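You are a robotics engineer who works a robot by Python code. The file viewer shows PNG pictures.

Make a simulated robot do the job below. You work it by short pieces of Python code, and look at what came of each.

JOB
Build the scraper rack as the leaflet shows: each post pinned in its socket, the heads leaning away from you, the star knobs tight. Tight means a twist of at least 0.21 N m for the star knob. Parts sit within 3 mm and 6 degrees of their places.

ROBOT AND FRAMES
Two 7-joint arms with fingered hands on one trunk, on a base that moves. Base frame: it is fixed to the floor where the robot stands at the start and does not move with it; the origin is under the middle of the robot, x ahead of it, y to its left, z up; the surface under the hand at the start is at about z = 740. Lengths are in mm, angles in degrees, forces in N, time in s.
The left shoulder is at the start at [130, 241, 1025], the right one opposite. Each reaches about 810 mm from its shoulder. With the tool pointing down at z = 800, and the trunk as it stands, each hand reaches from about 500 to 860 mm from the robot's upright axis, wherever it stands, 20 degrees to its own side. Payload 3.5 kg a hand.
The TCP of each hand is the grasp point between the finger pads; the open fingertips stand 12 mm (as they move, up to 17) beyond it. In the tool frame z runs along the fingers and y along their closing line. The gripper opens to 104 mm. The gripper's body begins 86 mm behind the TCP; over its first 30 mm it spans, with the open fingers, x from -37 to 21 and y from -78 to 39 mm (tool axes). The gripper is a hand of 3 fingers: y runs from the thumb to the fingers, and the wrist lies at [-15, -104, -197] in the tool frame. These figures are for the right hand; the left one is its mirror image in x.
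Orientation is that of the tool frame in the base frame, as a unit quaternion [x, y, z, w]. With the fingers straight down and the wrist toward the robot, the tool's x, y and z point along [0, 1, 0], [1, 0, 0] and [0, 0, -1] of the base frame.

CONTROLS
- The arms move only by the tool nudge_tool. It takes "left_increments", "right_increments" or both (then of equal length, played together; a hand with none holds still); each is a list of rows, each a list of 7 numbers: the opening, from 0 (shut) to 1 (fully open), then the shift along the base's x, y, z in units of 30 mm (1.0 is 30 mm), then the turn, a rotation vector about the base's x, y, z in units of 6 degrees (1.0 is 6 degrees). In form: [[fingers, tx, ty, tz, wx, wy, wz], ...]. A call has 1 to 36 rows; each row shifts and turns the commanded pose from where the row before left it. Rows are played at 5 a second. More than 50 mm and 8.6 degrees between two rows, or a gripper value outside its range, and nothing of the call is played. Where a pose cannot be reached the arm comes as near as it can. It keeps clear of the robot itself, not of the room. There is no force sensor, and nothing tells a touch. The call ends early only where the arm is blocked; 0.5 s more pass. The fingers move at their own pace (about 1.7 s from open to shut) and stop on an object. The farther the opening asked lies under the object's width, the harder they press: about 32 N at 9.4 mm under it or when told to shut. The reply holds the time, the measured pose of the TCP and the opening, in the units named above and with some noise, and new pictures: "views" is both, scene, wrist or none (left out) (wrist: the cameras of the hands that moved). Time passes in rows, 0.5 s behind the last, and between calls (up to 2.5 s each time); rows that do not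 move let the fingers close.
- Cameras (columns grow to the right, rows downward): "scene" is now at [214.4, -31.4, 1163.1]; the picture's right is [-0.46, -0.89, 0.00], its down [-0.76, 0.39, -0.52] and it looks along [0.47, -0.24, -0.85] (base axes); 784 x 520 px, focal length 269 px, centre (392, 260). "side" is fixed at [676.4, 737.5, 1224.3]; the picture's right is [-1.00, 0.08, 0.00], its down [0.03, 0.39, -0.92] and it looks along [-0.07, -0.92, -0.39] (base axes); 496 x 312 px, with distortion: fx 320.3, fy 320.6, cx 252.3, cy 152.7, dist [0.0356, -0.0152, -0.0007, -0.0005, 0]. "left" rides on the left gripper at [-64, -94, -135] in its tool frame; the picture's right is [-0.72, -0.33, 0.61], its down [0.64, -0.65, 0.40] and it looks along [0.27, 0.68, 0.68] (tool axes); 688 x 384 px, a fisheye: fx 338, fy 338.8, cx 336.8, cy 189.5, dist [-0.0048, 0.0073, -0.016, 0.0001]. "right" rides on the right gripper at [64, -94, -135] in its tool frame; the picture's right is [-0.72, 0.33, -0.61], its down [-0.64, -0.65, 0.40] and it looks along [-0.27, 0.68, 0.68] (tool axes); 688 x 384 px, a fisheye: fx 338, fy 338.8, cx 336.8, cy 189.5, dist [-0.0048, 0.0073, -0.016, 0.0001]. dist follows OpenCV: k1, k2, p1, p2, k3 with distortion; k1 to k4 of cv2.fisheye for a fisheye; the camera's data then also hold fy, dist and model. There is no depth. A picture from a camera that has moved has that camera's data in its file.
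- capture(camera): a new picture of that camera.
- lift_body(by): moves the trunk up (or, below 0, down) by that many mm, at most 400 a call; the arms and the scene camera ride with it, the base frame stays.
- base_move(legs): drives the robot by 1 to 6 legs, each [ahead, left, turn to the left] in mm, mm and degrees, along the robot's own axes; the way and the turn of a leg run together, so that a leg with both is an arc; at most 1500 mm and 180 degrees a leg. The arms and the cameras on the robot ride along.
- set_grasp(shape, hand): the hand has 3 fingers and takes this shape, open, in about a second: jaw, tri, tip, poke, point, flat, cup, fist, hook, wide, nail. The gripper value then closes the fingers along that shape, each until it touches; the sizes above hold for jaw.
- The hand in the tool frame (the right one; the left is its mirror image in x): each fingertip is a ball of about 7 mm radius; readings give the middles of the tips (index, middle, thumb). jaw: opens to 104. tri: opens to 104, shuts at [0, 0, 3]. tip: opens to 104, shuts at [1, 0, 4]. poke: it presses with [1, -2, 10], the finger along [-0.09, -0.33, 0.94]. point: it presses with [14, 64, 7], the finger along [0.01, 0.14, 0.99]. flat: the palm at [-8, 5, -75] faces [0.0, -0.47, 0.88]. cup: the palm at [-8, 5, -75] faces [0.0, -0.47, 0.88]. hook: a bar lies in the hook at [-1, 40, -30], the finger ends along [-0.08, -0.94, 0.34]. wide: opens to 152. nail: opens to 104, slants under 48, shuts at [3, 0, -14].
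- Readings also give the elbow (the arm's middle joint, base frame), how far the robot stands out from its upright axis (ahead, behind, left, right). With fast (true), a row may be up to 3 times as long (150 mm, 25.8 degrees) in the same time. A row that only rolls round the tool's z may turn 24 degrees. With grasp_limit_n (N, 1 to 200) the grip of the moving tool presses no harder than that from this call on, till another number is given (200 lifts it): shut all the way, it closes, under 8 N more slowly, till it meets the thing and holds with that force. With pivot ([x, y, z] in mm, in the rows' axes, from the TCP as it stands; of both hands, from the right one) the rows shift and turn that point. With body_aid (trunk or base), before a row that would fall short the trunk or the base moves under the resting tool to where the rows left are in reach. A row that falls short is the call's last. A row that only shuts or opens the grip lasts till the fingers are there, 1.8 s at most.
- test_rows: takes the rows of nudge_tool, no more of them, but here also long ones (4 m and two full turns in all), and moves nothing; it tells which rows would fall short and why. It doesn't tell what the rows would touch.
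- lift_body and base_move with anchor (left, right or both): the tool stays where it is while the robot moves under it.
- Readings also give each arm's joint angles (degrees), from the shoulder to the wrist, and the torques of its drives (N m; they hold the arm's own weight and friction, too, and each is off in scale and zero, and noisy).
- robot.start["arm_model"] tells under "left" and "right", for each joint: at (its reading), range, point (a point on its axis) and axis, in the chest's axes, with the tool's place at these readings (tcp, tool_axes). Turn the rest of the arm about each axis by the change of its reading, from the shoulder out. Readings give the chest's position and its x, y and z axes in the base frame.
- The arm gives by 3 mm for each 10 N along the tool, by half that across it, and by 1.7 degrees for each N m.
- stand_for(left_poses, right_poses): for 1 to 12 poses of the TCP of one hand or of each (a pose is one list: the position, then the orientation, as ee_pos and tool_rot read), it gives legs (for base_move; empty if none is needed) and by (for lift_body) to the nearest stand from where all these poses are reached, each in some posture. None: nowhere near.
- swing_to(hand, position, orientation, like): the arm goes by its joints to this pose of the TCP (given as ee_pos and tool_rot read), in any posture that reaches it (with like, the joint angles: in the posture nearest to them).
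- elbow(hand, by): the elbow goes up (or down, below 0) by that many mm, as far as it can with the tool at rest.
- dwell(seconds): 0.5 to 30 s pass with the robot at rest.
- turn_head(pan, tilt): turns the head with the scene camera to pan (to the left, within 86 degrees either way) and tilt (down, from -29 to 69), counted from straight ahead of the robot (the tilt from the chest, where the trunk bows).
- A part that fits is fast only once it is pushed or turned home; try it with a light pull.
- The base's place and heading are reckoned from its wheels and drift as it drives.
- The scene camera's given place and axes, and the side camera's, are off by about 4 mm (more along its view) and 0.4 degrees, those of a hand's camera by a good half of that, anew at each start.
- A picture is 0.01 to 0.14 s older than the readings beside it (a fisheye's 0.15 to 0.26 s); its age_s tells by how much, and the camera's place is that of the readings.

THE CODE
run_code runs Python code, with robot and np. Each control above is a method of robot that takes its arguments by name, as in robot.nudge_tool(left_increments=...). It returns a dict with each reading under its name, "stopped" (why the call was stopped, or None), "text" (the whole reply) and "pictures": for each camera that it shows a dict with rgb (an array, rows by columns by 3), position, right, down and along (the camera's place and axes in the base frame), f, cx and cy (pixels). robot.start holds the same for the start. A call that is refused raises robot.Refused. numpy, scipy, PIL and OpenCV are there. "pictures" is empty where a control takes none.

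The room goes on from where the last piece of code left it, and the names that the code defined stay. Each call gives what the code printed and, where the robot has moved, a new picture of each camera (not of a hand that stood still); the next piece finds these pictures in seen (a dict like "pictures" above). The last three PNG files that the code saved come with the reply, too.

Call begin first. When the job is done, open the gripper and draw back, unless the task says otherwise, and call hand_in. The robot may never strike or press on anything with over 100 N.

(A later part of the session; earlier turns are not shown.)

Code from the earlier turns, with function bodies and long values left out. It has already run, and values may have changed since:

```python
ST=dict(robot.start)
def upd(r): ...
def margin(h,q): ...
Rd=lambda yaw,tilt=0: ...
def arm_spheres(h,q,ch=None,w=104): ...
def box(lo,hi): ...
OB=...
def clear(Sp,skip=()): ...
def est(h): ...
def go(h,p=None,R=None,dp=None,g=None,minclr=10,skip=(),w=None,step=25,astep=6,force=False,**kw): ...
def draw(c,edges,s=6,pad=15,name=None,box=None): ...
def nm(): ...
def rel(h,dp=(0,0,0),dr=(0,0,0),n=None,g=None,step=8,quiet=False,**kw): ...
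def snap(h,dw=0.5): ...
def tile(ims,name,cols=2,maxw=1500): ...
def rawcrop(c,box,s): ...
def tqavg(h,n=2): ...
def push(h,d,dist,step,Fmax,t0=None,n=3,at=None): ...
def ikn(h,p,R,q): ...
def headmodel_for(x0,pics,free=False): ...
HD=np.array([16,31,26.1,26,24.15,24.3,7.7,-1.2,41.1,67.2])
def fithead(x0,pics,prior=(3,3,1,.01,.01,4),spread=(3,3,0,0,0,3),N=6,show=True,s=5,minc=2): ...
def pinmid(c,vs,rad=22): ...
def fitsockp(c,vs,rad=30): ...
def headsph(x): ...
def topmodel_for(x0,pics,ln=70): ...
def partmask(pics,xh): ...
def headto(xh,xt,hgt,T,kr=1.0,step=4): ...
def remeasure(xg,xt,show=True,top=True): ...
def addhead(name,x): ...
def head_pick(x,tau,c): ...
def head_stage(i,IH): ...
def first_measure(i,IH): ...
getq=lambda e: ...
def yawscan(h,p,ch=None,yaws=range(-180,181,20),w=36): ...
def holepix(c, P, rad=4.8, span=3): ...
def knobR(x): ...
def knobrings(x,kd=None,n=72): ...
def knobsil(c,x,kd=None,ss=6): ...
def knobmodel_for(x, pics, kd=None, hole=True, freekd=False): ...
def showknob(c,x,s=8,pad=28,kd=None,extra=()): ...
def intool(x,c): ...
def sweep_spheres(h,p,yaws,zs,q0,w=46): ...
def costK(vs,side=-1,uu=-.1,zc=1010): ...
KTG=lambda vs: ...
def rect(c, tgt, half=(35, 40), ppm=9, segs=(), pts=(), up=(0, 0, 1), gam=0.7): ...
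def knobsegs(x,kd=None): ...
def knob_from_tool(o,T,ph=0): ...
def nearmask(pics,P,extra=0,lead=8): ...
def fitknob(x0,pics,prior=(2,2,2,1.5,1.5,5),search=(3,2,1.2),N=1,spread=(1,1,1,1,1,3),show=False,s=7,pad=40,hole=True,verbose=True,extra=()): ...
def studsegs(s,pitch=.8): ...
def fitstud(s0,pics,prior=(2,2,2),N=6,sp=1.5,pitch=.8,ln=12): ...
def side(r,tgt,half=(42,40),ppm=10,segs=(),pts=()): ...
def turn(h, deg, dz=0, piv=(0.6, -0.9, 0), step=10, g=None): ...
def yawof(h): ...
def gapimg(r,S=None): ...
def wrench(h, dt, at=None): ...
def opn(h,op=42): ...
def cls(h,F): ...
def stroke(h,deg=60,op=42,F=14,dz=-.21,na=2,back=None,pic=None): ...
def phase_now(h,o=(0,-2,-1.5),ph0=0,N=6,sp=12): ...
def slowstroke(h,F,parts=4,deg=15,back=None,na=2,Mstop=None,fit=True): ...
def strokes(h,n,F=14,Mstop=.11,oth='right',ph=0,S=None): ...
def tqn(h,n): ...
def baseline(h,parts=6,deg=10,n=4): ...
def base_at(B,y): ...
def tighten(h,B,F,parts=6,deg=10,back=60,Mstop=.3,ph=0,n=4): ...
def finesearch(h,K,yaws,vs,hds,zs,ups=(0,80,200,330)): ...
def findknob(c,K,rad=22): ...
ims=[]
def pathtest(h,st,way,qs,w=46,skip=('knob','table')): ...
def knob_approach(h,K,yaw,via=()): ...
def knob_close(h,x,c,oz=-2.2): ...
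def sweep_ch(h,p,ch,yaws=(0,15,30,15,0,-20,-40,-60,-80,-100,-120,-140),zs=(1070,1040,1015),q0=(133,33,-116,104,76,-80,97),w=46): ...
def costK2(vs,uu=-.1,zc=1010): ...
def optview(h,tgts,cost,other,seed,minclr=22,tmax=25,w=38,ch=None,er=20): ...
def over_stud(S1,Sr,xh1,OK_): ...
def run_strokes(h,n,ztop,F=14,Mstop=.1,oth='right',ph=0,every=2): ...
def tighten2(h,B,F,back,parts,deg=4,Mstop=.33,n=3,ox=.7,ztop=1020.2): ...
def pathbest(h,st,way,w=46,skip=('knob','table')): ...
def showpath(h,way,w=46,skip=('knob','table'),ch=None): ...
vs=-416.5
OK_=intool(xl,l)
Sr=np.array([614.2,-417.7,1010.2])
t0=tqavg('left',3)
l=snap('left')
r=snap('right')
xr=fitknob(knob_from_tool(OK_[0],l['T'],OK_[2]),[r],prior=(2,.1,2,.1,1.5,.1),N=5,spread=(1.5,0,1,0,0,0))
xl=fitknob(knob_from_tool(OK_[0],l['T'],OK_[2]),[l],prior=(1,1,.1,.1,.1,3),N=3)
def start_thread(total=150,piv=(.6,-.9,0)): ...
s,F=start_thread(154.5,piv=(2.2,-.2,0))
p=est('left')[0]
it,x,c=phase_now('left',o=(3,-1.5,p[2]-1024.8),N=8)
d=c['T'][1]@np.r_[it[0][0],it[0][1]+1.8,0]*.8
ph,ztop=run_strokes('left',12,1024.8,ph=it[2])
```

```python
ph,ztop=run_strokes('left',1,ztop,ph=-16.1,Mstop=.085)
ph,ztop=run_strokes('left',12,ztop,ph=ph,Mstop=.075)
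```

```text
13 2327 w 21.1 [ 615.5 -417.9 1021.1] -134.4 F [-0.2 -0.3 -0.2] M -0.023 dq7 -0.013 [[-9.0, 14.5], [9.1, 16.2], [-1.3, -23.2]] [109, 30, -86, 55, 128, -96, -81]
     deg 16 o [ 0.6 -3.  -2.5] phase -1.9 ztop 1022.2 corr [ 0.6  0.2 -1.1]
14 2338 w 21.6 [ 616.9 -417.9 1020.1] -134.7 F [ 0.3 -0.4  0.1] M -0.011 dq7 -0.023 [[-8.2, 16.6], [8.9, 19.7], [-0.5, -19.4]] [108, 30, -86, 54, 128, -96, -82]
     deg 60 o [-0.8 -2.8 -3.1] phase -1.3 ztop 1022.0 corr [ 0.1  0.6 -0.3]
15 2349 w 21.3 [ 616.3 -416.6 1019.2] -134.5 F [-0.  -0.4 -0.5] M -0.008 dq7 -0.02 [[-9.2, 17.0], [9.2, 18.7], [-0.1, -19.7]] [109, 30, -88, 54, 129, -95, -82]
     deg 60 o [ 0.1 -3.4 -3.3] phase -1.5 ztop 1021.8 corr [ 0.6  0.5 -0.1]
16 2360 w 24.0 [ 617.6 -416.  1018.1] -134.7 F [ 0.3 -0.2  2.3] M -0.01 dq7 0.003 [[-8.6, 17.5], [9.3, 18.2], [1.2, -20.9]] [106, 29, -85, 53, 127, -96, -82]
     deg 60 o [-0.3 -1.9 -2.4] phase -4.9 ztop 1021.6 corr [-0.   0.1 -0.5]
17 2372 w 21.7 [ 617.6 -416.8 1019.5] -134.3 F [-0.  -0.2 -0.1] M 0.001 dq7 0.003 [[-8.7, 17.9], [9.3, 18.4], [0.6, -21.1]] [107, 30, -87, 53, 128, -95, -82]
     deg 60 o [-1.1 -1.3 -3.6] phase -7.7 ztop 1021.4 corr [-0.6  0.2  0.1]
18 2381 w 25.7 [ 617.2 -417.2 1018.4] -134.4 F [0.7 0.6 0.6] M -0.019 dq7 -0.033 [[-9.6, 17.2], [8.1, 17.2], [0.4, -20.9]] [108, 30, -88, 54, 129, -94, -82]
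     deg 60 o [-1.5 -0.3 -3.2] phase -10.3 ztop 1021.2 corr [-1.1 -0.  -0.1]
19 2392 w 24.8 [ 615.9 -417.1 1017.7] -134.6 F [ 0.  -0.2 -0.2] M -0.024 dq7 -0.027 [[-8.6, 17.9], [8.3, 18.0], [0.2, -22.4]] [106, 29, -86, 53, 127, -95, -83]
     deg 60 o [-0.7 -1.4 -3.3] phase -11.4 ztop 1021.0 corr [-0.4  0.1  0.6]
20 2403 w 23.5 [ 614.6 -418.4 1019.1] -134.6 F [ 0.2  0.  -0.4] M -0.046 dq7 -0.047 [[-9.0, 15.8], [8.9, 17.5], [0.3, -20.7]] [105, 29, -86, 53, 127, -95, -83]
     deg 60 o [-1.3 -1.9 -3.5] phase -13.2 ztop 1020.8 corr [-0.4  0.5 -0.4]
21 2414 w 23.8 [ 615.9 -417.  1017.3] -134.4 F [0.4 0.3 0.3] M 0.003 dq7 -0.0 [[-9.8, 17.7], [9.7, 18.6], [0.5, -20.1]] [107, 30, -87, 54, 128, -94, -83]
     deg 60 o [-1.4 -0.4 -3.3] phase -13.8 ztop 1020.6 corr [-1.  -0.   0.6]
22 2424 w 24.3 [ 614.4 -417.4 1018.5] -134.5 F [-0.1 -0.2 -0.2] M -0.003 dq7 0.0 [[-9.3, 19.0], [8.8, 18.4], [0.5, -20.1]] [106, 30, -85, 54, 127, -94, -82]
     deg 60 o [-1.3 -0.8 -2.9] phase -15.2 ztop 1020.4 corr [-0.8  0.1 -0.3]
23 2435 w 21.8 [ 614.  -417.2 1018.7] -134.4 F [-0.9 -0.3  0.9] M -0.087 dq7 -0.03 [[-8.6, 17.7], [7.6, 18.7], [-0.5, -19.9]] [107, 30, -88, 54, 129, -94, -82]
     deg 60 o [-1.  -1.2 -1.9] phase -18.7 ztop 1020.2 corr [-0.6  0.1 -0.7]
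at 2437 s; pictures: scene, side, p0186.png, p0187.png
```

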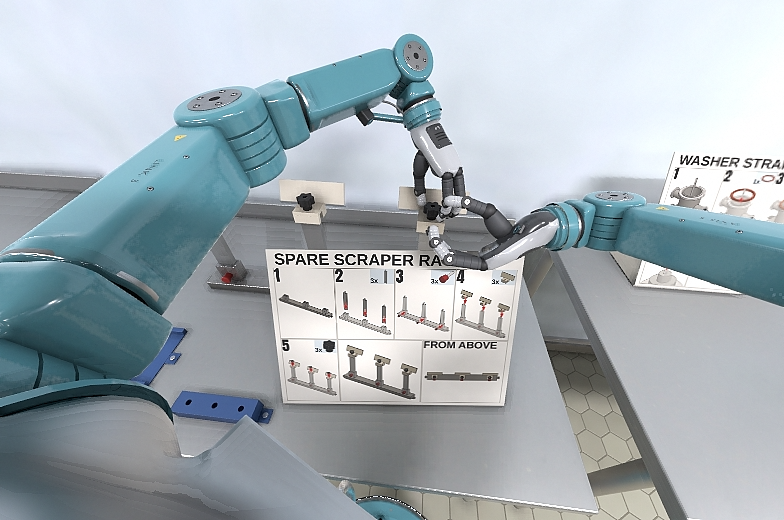

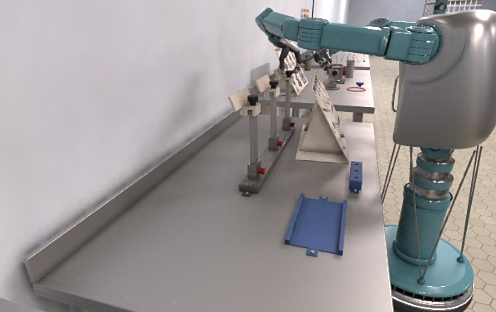

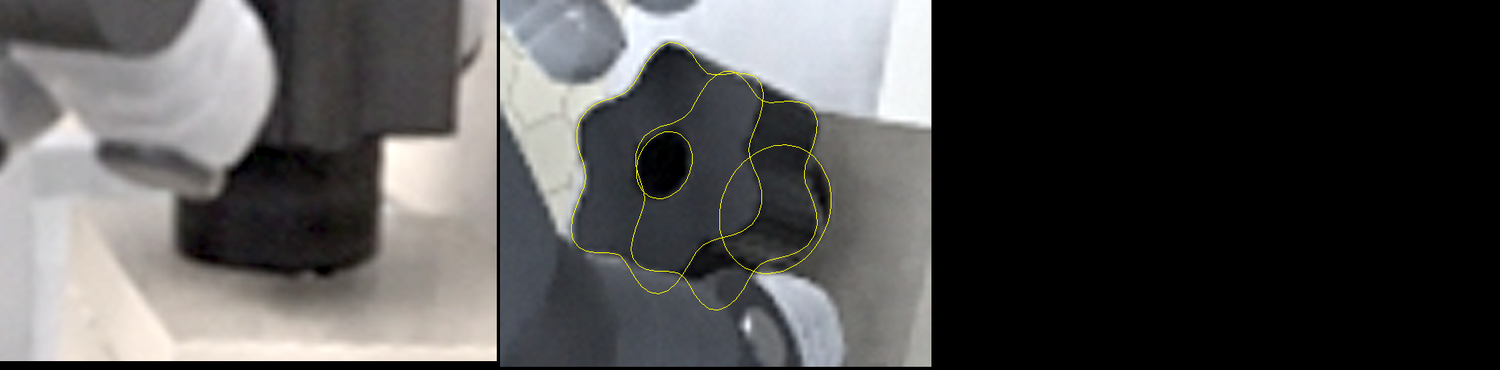

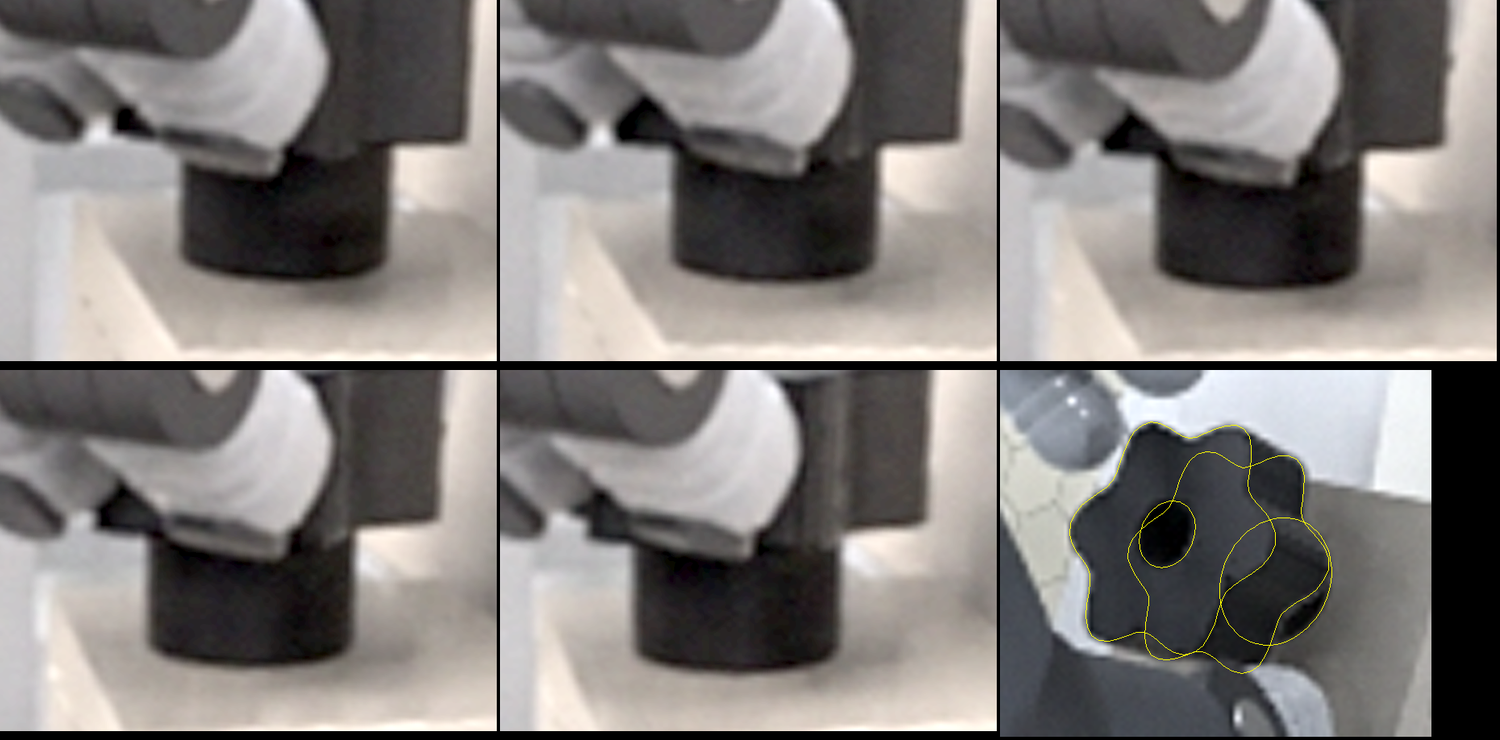

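```python
print(yawof('left'), est('left')[0])
B3=baseline('left')
print([round(b[0],1) for b in B3])
ph=tighten2('left',B3,28,back=22,parts=4,deg=5,Mstop=.33)
print(ph)
```

```text
-134.57907595636985 [ 613.11 -416.36 1018.17]
[np.float64(-74.6), np.float64(-84.6), np.float64(-94.5), np.float64(-104.6), np.float64(-114.5), np.float64(-124.6), np.float64(-134.4)]
open -112.4 [-0.4 -1.  -3.1] phase 3.2 knobyaw 34.4 corr [-1.2 -0.   0.3]
open -112.4 [ 1.5 -0.7 -0.8] phase 6.5 knobyaw 31.1 corr [ 0.4 -1.  -1. ]
0 -112.4 M -0.009 F [ 0.1 -0.   1.2] o [ 2.1 -1.3 -3.1] phase 2.0 thumb 8.0 knobyaw 35.7 w 19.3
1 -117.3 M -0.107 F [ 0.2 -0.5  0.4] o [ 1.5 -1.6 -3.5] phase -1.3 thumb 3.0 knobyaw 34.0 w 19.2
2 -122.2 M -0.152 F [ 1.  -0.   0.7] o [ 2.6 -2.1 -4. ] phase 1.6 thumb 9.1 knobyaw 26.2 w 18.8
3 -127.3 M -0.213 F [ 0.8 -0.8 -0. ] o [ 2.4 -2.1 -4. ] phase 0.3 thumb 7.3 knobyaw 22.5 w 18.8
4 -132.1 M -0.209 F [ 0.9 -1.1  0.4] o [ 2.2 -2.2 -4.2] phase -0.2 thumb 6.3 knobyaw 18.1 w 18.8
on release: M -0.173 F [ 0.8 -1.2 -0.1]
after: phase -1.5 knobyaw 19.1 o [ 0.7 -2.9 -3. ] hand yaw -132.4
-1.5200070873446592
at 2480 s; pictures: scene, side, p0188.png
```

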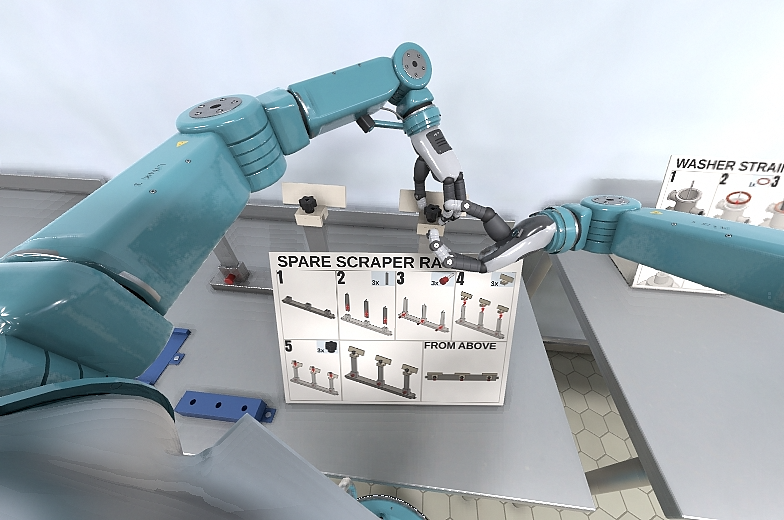

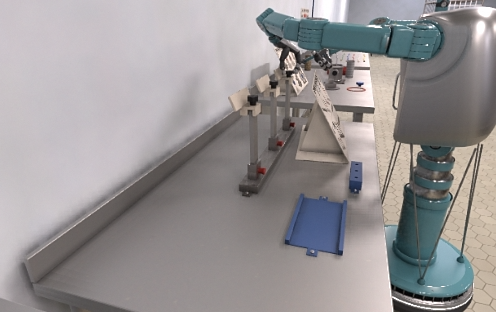

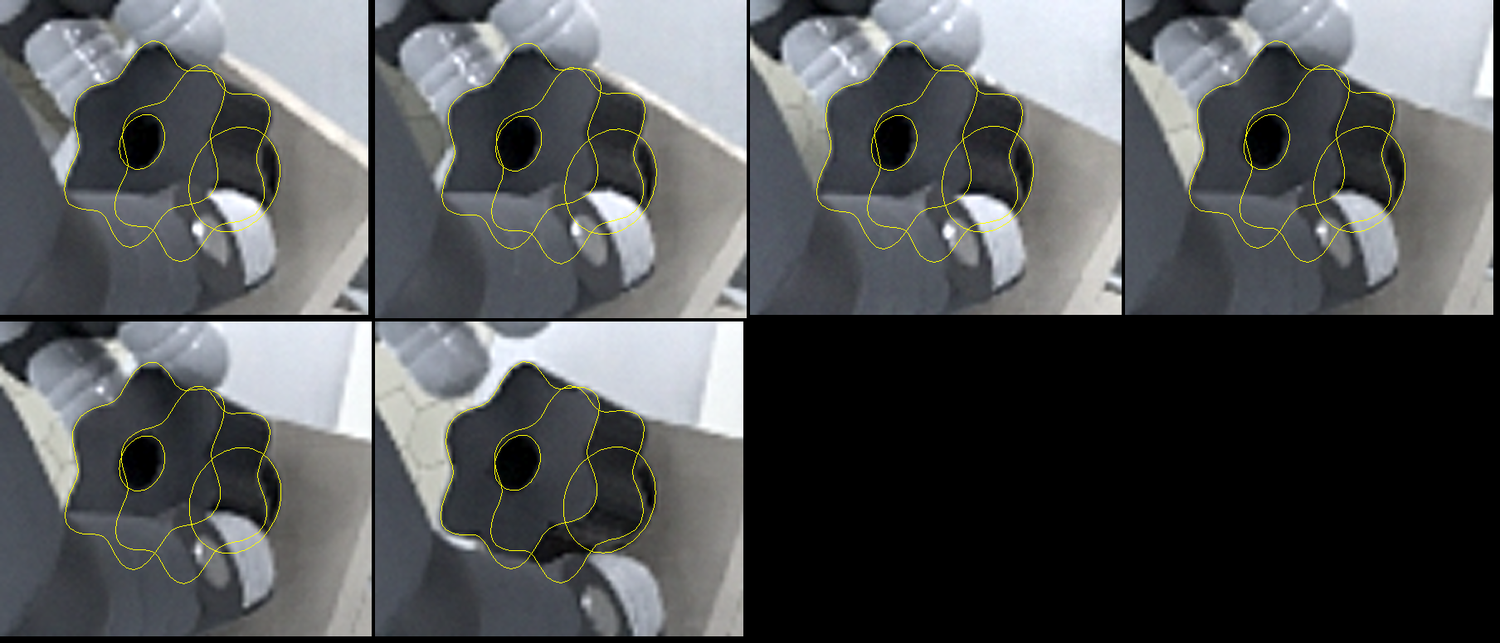

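```python
ph=tighten2('left',B3,28,back=61,parts=9,deg=4.5,Mstop=.33)
print(ph)
```

```text
open -71.5 [ 1.6 -1.3 -2.9] phase -4.3 knobyaw 22.8 corr [0.9 0.1 0.6]
open -71.5 [ 0.7 -1.7 -3.1] phase 0.2 knobyaw 18.3 corr [-0.1  0.2 -0. ]
0 -71.5 M -0.017 F [-0.3  0.5  1.5] o [ 3.4 -0.9 -3.5] phase -1.3 thumb 8.7 knobyaw 19.8 w 19.5
1 -75.8 M -0.11 F [ 0.7 -0.1  0.1] o [ 2.4 -1.1 -3.6] phase -4.1 thumb 2.8 knobyaw 18.3 w 19.3
2 -80.3 M -0.199 F [ 1.  -0.4  4.7] o [ 2.5 -0.9 -3.1] phase -4.3 thumb 2.8 knobyaw 14.0 w 19.3
3 -84.6 M -0.269 F [0.8 0.  5.9] o [ 2.5 -1.1 -3.4] phase -3.8 thumb 3.4 knobyaw 9.2 w 19.3
4 -89.2 M -0.218 F [0.9 0.2 5.9] o [ 2.4 -1.3 -3.7] phase -3.8 thumb 3.1 knobyaw 4.6 w 19.3
5 -93.7 M -0.246 F [ 1.2 -0.5  3.5] o [ 2.3 -1.5 -4. ] phase -4.0 thumb 2.8 knobyaw 0.3 w 19.4
6 -98.0 M -0.223 F [ 1.1 -0.6  2.9] o [ 2.4 -1.6 -4.1] phase -4.0 thumb 3.1 knobyaw 56.0 w 19.4
7 -102.5 M -0.314 F [ 1.4 -0.3  3.8] o [ 2.5 -1.5 -4. ] phase -4.4 thumb 2.8 knobyaw 51.9 w 19.4
8 -106.8 M -0.363 F [ 1.4 -0.2  6. ] o [ 2.5 -1.5 -3.8] phase -5.2 thumb 2.0 knobyaw 48.3 w 19.4
on release: M -0.363 F [ 1.4 -0.2  5.8]
after: phase -6.4 knobyaw 48.9 o [ 0.8 -1.1 -1.7] hand yaw -107.5
-6.368959772318593
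at 2514 s; pictures: scene, left, side, p0189.png
```

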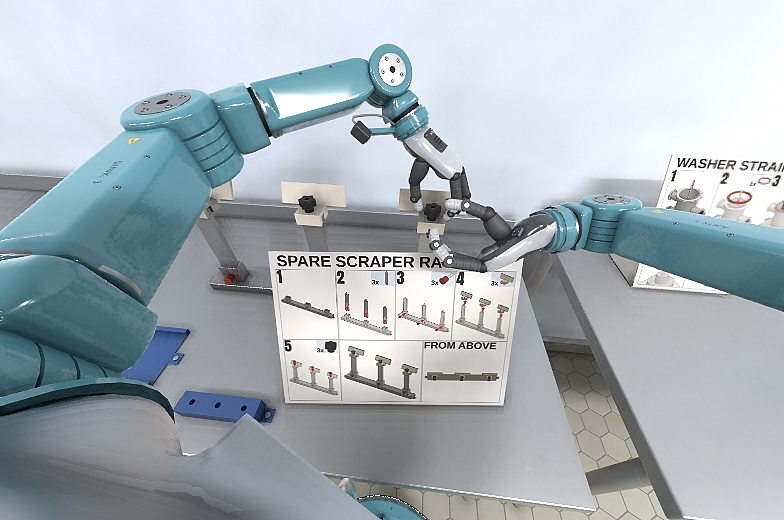

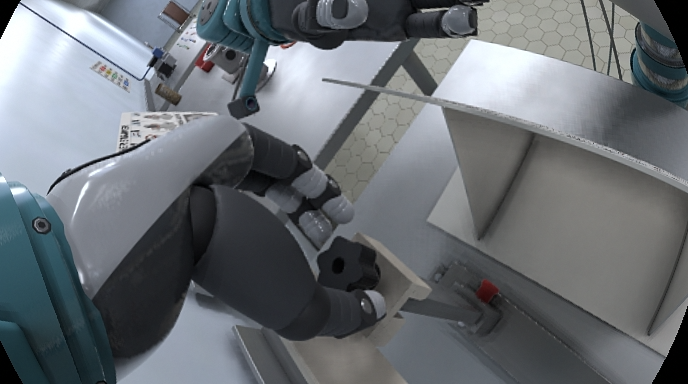

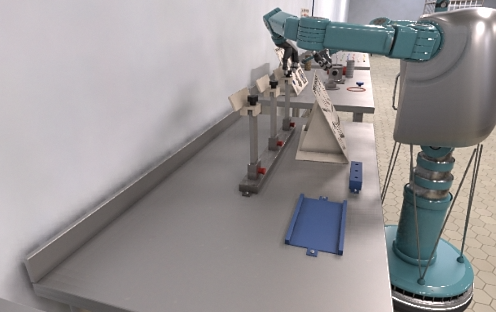

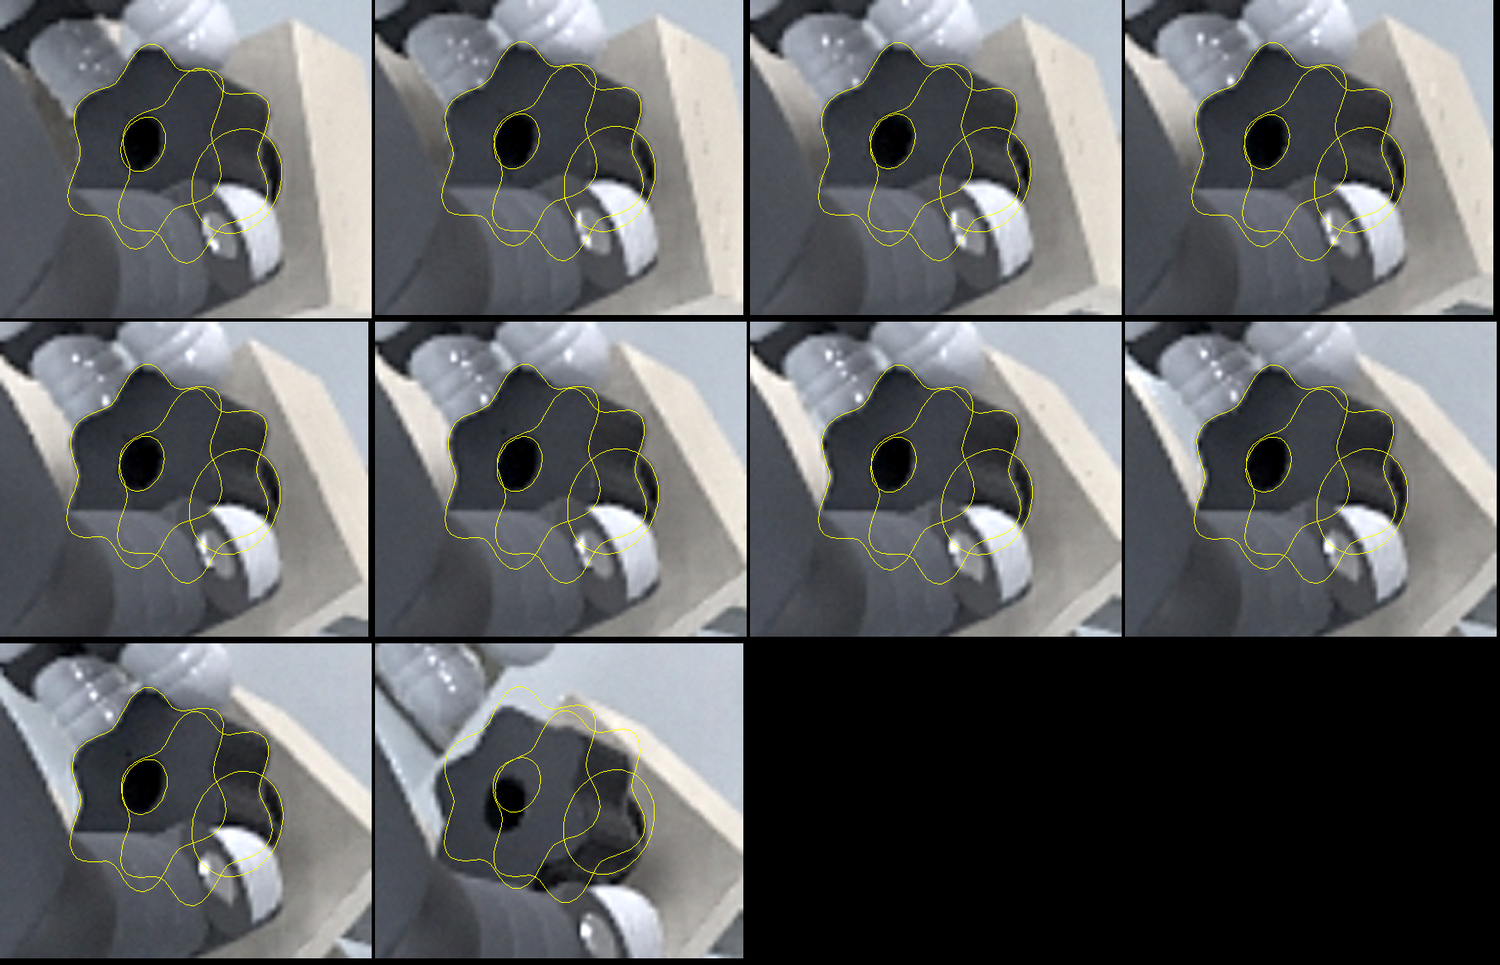

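```python
it,x,c=phase_now('left',o=(0,-4,-2),ph0=-6,N=12);print(it,x.round(1),est('left')[0],ST['left_gripper_width'])
im=showknob(c,x,s=4,pad=60)
rel('left',[0,0,45],step=6)
print(est('left')[0])
print(list(OB.keys()))
tile([im],nm(),cols=1)
```

```text
(array([ 3.36, -3.71, -2.82]), array([-0.06,  0.17]), np.float64(-6.793882099806005)) [ 619.1 -416.1 1020.8   -0.4    0.   -10.7] [ 614.29 -418.87 1017.97] 41.2
l at [ 613.5 -418.2 1063.5] w 41.2 tq [13.68, -1.04, 5.66, 0.34, 0.5, 0.33, 0.13]
[ 613.52 -418.23 1063.52]
['table', 'wall', 'tableR', 'tableL', 'rack', 'pinholder', 'cradle', 'sock1', 'sock2', 'sock3', 'leaf', 'foot', 'post1', 'stud1', 'post3', 'stud3', 'post2', 'stud2', 'gus0_0', 'gus0_1', 'gus0_2', 'gus0_3', 'gus0_4', 'gus0_5', 'gus0_6', 'gus0_7', 'gus0_8', 'gus0_9', 'gus0_10', 'gus0_11', 'gus0_12', 'gus0_13', 'gus1_0', 'gus1_1', 'gus1_2', 'gus1_3', 'gus1_4', 'gus1_5', 'gus1_6', 'gus1_7', 'gus1_8', 'gus1_9', 'gus1_10', 'gus1_11', 'gus1_12', 'gus1_13', 'pinAin', 'pinBin', 'leafR', 'partsR', 'pinCin', 'hd3_0', 'hd3_1', 'hd2_0', 'hd2_1', 'hd1_0', 'hd1_1', 'kn1', 'kn2']
at 2516 s; pictures: scene, left, side, p0190.png
```

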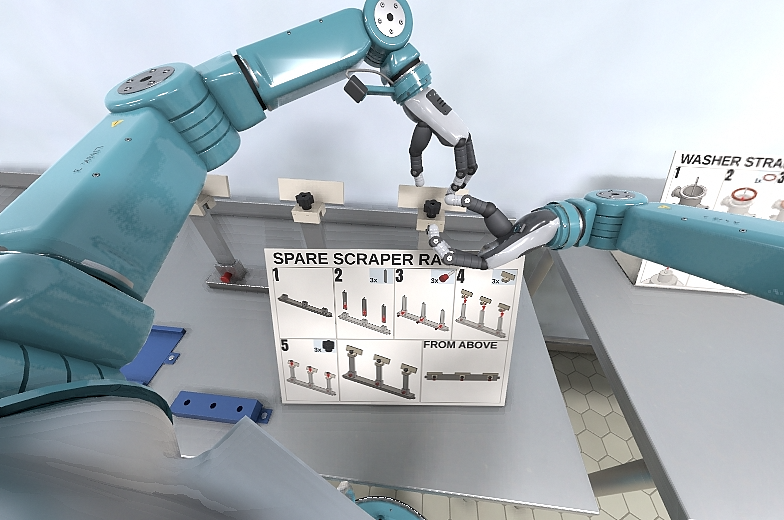

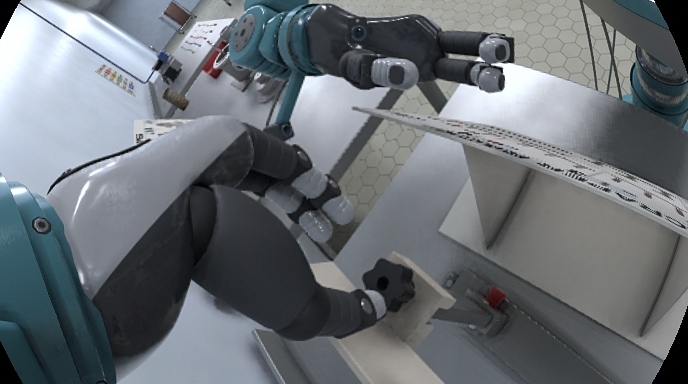

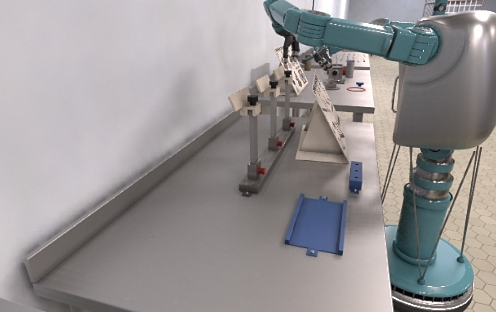

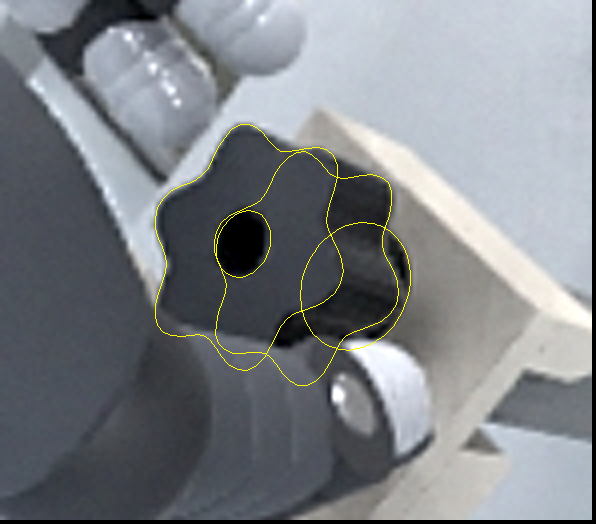

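```python
print(OB['kn2'],OB['hd3_0'],OB['post3'])
OB['kn3']=box([600,vs-16,994],[636,vs+16,1022]) if False else None
del OB['kn3']
```

```text
(array([ 617., -171., 1007.]), array([[1., 0., 0.],
       [0., 1., 0.],
       [0., 0., 1.]]), array([17., 17., 14.])) (array([ 623.81, -416.5 ,  981.13]), array([[ 1.  ,  0.  ,  0.05],
       [ 0.  ,  1.  ,  0.  ],
       [-0.05,  0.  ,  1.  ]]), array([23.5, 26.1, 13. ])) (array([ 615. , -416.5,  902. ]), array([[1., 0., 0.],
       [0., 1., 0.],
       [0., 0., 1.]]), array([ 7., 20., 86.]))
at 2516 s; pictures: none, as the robot has not moved
```

```python
OB['kn3']=box([601,vs-17,993],[635,vs+17,1021])
go('left',[590,vs+75,1090],Rd(-60),minclr=20)
robot.dwell(seconds=.6)
cA=snap('left');print(cA['position'])
xs,ims_=fitsockp(cA,vs)
print('sock',xs,'pin',pinmid(cA,vs))
xh=fithead([618,vs,994,0,1,0],[cA],prior=(3,3,.5,.5,1.,4),show=False)
print('head',xh)
xk=fitknob(np.array([619,vs,1020.4,0,0,-10.7]),[cA],prior=(3,3,.5,.3,.3,20),N=8,spread=(2,2,0,0,0,10),verbose=False);print('knob',xk)
m=headmodel_for(xh,[cA])
tile([ims_,draw(cA,m(xh,0),s=5),showknob(cA,xk,s=6,pad=35)],nm(),cols=3)
```

```text
l at [ 590.9 -342.3 1089.4] err [ 0.9 -0.8 -0.6] [-0.3 -0.2 -0. ] w 41.2 q [126, 62, -92, 107, 101, -69, 11] clr (34.2, 'kn3', 0)
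[ 486.11 -293.36 1223.32]
[(228, [-0.7, 0.4, -0.1]), (228, [-1.1, 0.5, -0.0]), (228, [-1.1, 0.5, -0.0]), (228, [-1.1, 0.4, -0.0]), (228, [-1.1, 0.4, -0.0])]
sock [ 614.29 -416.05  816.48] pin [ 591.08 -416.1   789.3 ]
[735, 735, 735, 735, 725, 499]
fit [ 619.63 -416.74  994.57   -0.09    1.24   -1.02] sd [0.13 0.12 0.21 0.13 0.17 0.09] n 113 med 0.18
head [ 619.63 -416.74  994.57   -0.09    1.24   -1.02]
knob [ 619.16 -416.34 1020.56   -0.17   -0.23  -10.55]
at 2519 s; pictures: scene, left, side, p0191.png
```

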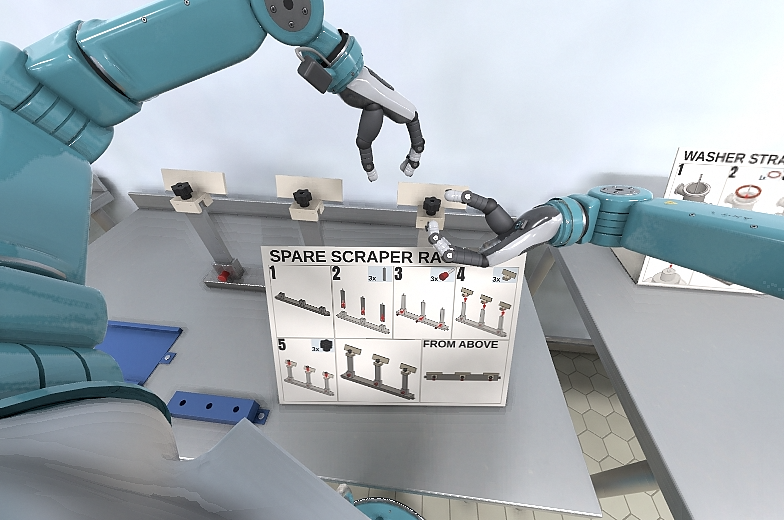

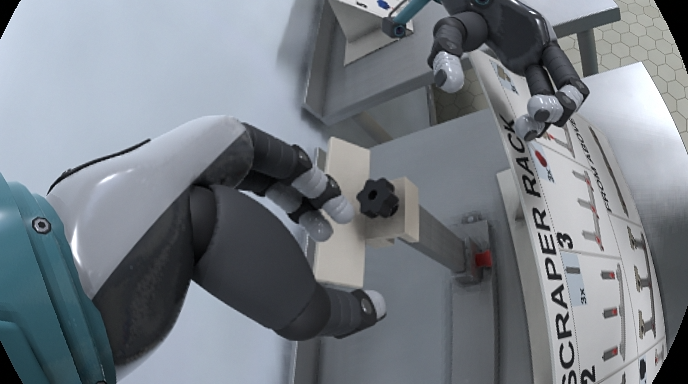

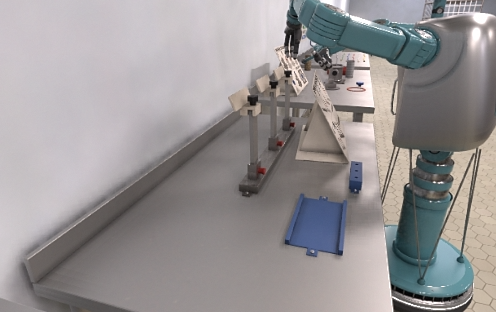

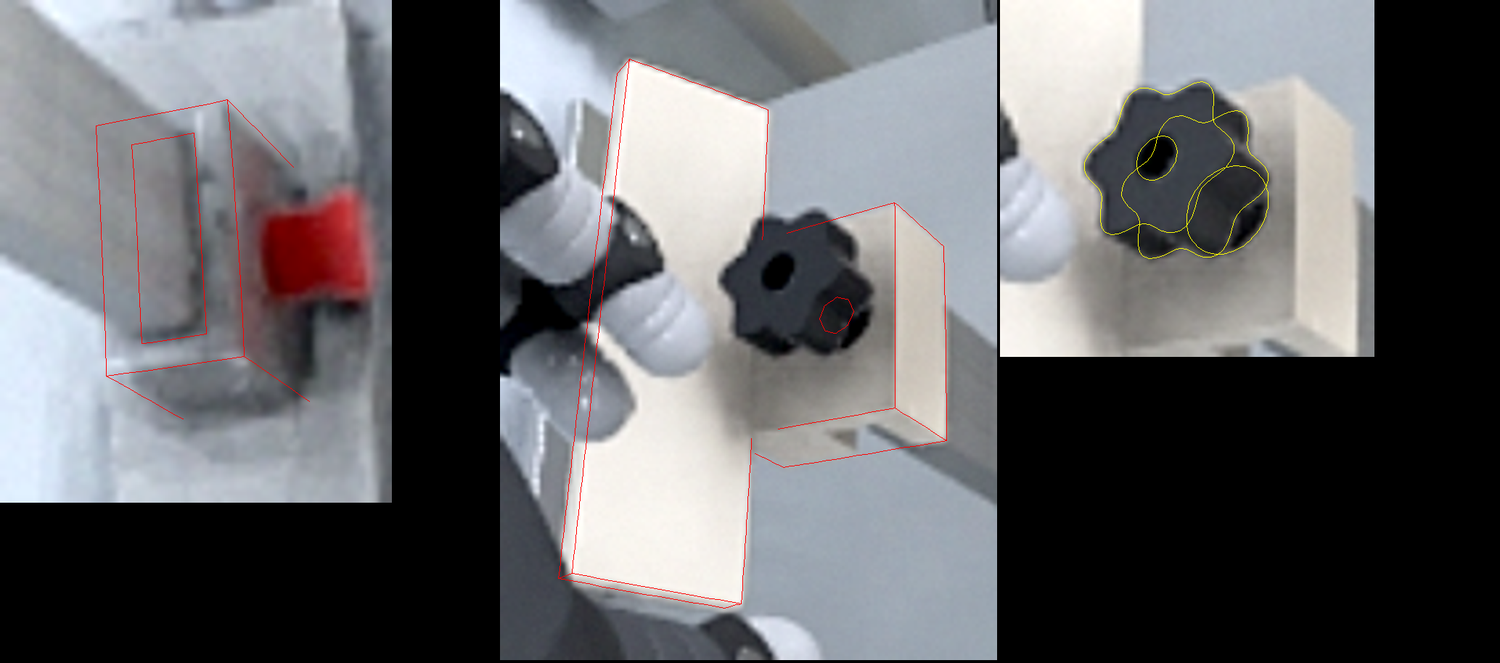

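```python
print(HD)
def survey(vs_,c=None,show=True,h='left'):
    if c is None:
        robot.dwell(seconds=.6);c=snap(h)
    xs,i1=fitsockp(c,vs_);pm=pinmid(c,vs_)
    xh=fithead([xs[0]+3,xs[1],994.3,0,1,0],[c],prior=(4,4,.5,.5,1.,4),show=False,N=8)
    xk=fitknob(np.array([xh[0],xh[1],1020.4,0,0,0]),[c],prior=(3,3,.5,.3,.3,30),N=12,spread=(1,1,0,0,0,25),verbose=False)
    print('sock',xs.round(1),'pin-sock',(pm-xs)[:2].round(1),'head-sock',(xh[:3]-xs).round(1),xh[3:].round(1),'knob-sock',(xk[:3]-xs).round(1),xk[3:].round(1))
    m=headmodel_for(xh,[c])
    return c,xs,xh,xk,[i1,draw(c,m(xh,0),s=5),showknob(c,xk,s=6,pad=35)]
go('left',[590,-171+75,1090],Rd(-60),minclr=20)
s2=survey(-171)
tile(s2[4],nm(),cols=3)
```

```text
[16.   31.   26.1  26.   24.15 24.3   7.7  -1.2  41.1  67.2 ]
l at [ 589.9  -94.2 1089.2] err [-0.1  1.8 -0.8] [-0.  -0.2 -0.2] w 41.2 q [124, 92, -80, 97, 111, -89, -25] clr (57.9, 'kn2', 7)
[(228, [-2.3, 1.4, 0.0]), (228, [-2.3, 1.4, 0.0]), (228, [-2.3, 1.4, 0.0]), (228, [-2.3, 1.4, 0.0]), (228, [-2.3, 1.4, 0.0])]
[769, 769, 769, 769, 769, 765, 587, 409]
fit [ 619.33 -170.14  993.82   -0.36    1.85   -1.31] sd [0.12 0.11 0.19 0.13 0.17 0.09] n 116 med 0.17
sock [ 612.7 -169.6  816.6] pin-sock [-23.2  -0.6] head-sock [  6.6  -0.6 177.2] [-0.4  1.9 -1.3] knob-sock [  5.4  -0.  204.1] [-0.4 -0.2 39.1]
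at 2523 s; pictures: scene, left, side, p0192.png
```

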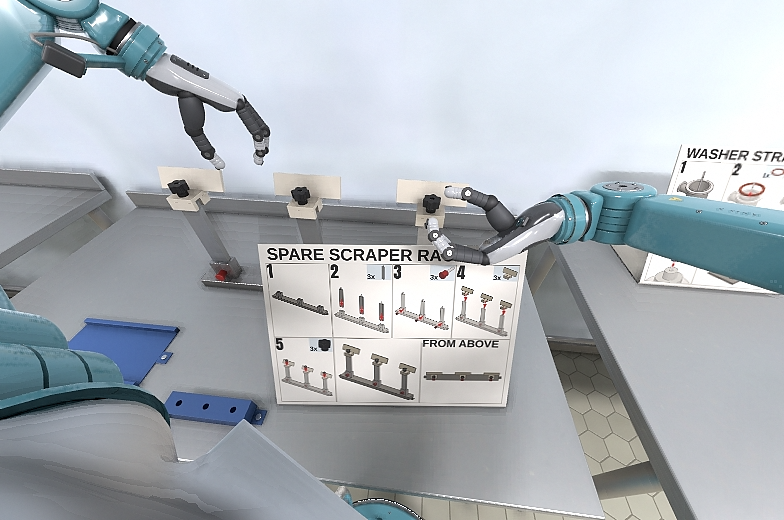

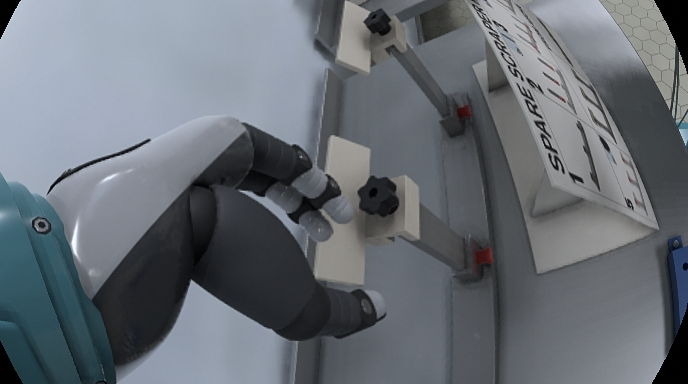

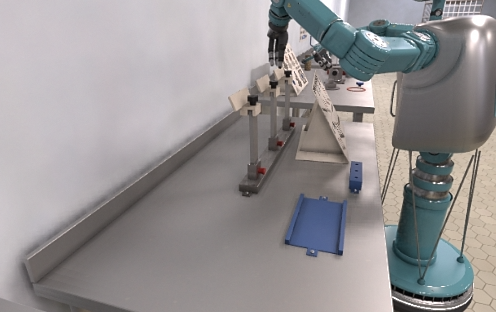

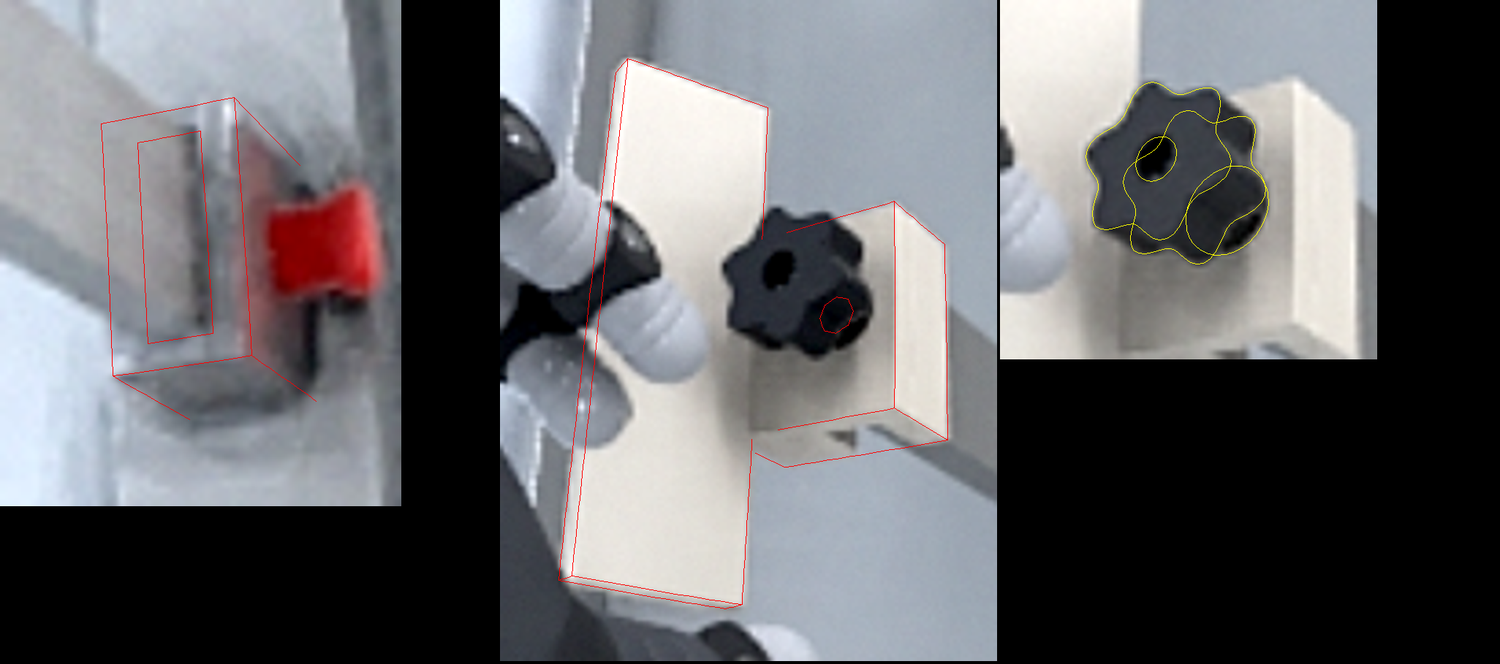

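```python
def around(h,xk,yaw,skip,o=(1.8,-1.3)):
    R=Rd(yaw);p=np.array(xk[:3])-R@np.r_[o,0];
    go(h,[p[0],p[1],1065],R,minclr=15)
    robot.dwell(seconds=.5);c=snap(h)
    x=fitknob(np.r_[xk[:3],0,0,xk[5]],[c],prior=(3,3,.5,.3,.3,15),N=10,spread=(1.5,1.5,0,0,0,8),verbose=False);print('from above',x.round(1),intool(x,c))
    im=showknob(c,x,s=4,pad=50)
    p=x[:3]-R@np.r_[o,0];go(h,[p[0],p[1],1035],R,minclr=2,skip=skip,step=8)
    robot.dwell(seconds=.4);c=snap(h);x=fitknob(x,[c],prior=(2,2,.5,.3,.3,10),N=8,spread=(1,1,0,0,0,5),verbose=False);print('near',x.round(1),intool(x,c))
    im2=showknob(c,x,s=4,pad=50)
    p=x[:3]-R@np.r_[o,0];d=np.r_[p[:2],1017.8]-est(h)[0];rel(h,d,step=5)
    robot.dwell(seconds=.4);c=snap(h);x=fitknob(x,[c],prior=(2,2,.5,.3,.3,10),N=8,spread=(1,1,0,0,0,5),verbose=False);print('around',x.round(1),intool(x,c))
    return x,[im,im2,showknob(c,x,s=4,pad=50)]
go('left',[600,-400,1085],Rd(-90),minclr=20)
x3,ims=around('left',[619.2,-416.3,1020.4,0,0,-10.6],-101,('kn3','stud3'))
tile(ims,nm(),cols=3)
```

```text
l at [ 600.2 -400.7 1086.5] err [ 0.2 -0.7  1.5] [0.3 0.3 0.1] w 41.2 q [115, 47, -81, 86, 114, -76, -25] clr (53.0, 'kn3', 7)
l at [ 616.7 -418.5 1065.2] err [-0.4 -1.2  0.2] [ 0.1 -0.  -0.1] w 41.2 q [110, 41, -80, 74, 117, -80, -42] clr (34.2, 'kn3', 0)
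from above [ 618.1 -415.6 1022.4   -0.1    0.3  -10.6] (array([-0.05, -2.43, 42.81]), array([-0.31,  0.32]), np.float64(-0.35935864101966786))
l at [ 614.7 -415.7 1033.6] err [-1.3  0.9 -1.4] [-0.4 -0.2 -0. ] w 41.2 q [107, 43, -80, 78, 116, -76, -42] clr (27.2, 'hd3_1', 7)
Traceback (most recent call last):
  File "code322", line 14, in <module>
    x3,ims=around('left',[619.2,-416.3,1020.4,0,0,-10.6],-101,('kn3','stud3'))
           ~~~~~~^^^^^^^^^^^^^^^^^^^^^^^^^^^^^^^^^^^^^^^^^^^^^^^^^^^^^^^^^^^^^
  File "code322", line 8, in around
    robot.dwell(seconds=.4);c=snap(h);x=fitknob(x,[c],prior=(2,2,.5,.3,.3,10),N=8,spread=(1,1,0,0,0,5),verbose=False);print('near',x.round(1),intool(x,c))
    ~~~~~~~~~~~^^^^^^^^^^^^
Refused: 0.4 is not a number from 0.5 to 30
at 2529 s; pictures: scene, left, side
```

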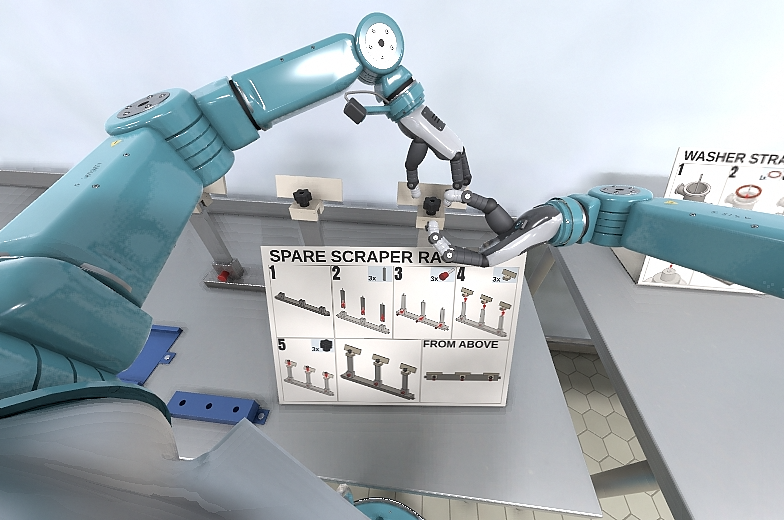

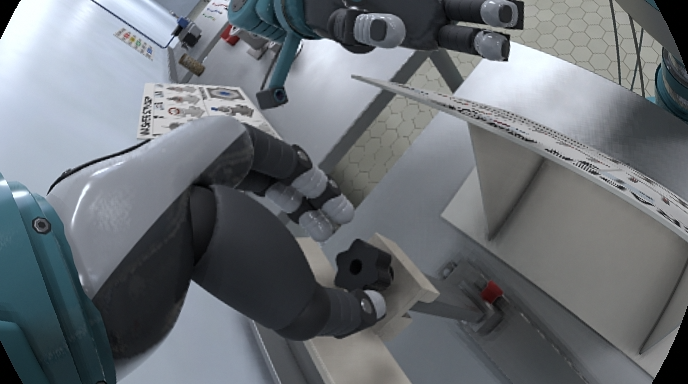

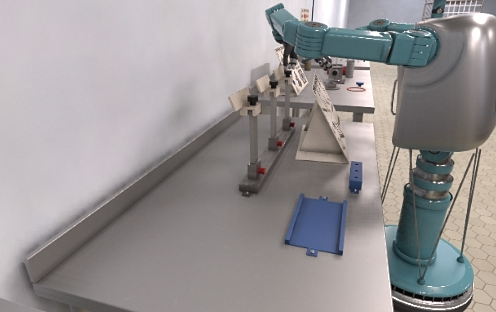

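```python
def seek(h,xk,sp=1,N=8,dw=True):
    if dw:upd(robot.dwell(seconds=.5))
    c=snap(h);x=fitknob(np.r_[xk[:2],1020.4,0,0,xk[5]],[c],prior=(3,3,.15,.3,.3,10),N=N,spread=(sp,sp,0,0,0,5),verbose=False)
    o,t,ph=intool(x,c);print('knob',x[[0,1,2,5]].round(1),'o',o.round(1),'ph',round(ph,1),'hand',est(h)[0].round(1));return x,showknob(c,x,s=4,pad=50)
def around(h,xk,yaw,skip,o=(1.8,-1.3),first=True):
    R=Rd(yaw);ims=[];x=np.array(xk,float)
    if first:
        p=x[:3]-R@np.r_[o,0];go(h,[p[0],p[1],1065],R,minclr=15)
        x,im=seek(h,x,2,12);ims.append(im)
        p=x[:3]-R@np.r_[o,0];go(h,[p[0],p[1],1036],R,minclr=2,skip=skip,step=8)
    x,im=seek(h,x,2,12);ims.append(im)
    p=x[:3]-R@np.r_[o,0];d=np.r_[p[:2],1017.8]-est(h)[0];assert np.linalg.norm(d[:2])<7;rel(h,[d[0],d[1],0],n=2,quiet=True);rel(h,[0,0,d[2]],step=5)
    x,im=seek(h,x);ims.append(im)
    return x,ims
x3,ims=around('left',[619.2,-416.3,1020.4,0,0,-10.6],-101,('kn3','stud3'),first=False)
tile(ims,nm(),cols=3)
```

```text
knob [ 618.4 -416.4 1020.4  -10.7] o [ 2.7  0.2 13.4] ph -0.3 hand [ 614.5 -416.  1033.7]
l at [ 617.7 -416.9 1018.4] w 41.2 tq [12.92, 0.18, 6.06, 0.76, 0.44, 0.43, 0.05]
knob [ 618.6 -415.6 1020.5  -10.3] o [-0.4 -0.8 -2.1] ph -0.7 hand [ 617.9 -416.8 1018.4]
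at 2533 s; pictures: scene, left, side, p0193.png
```

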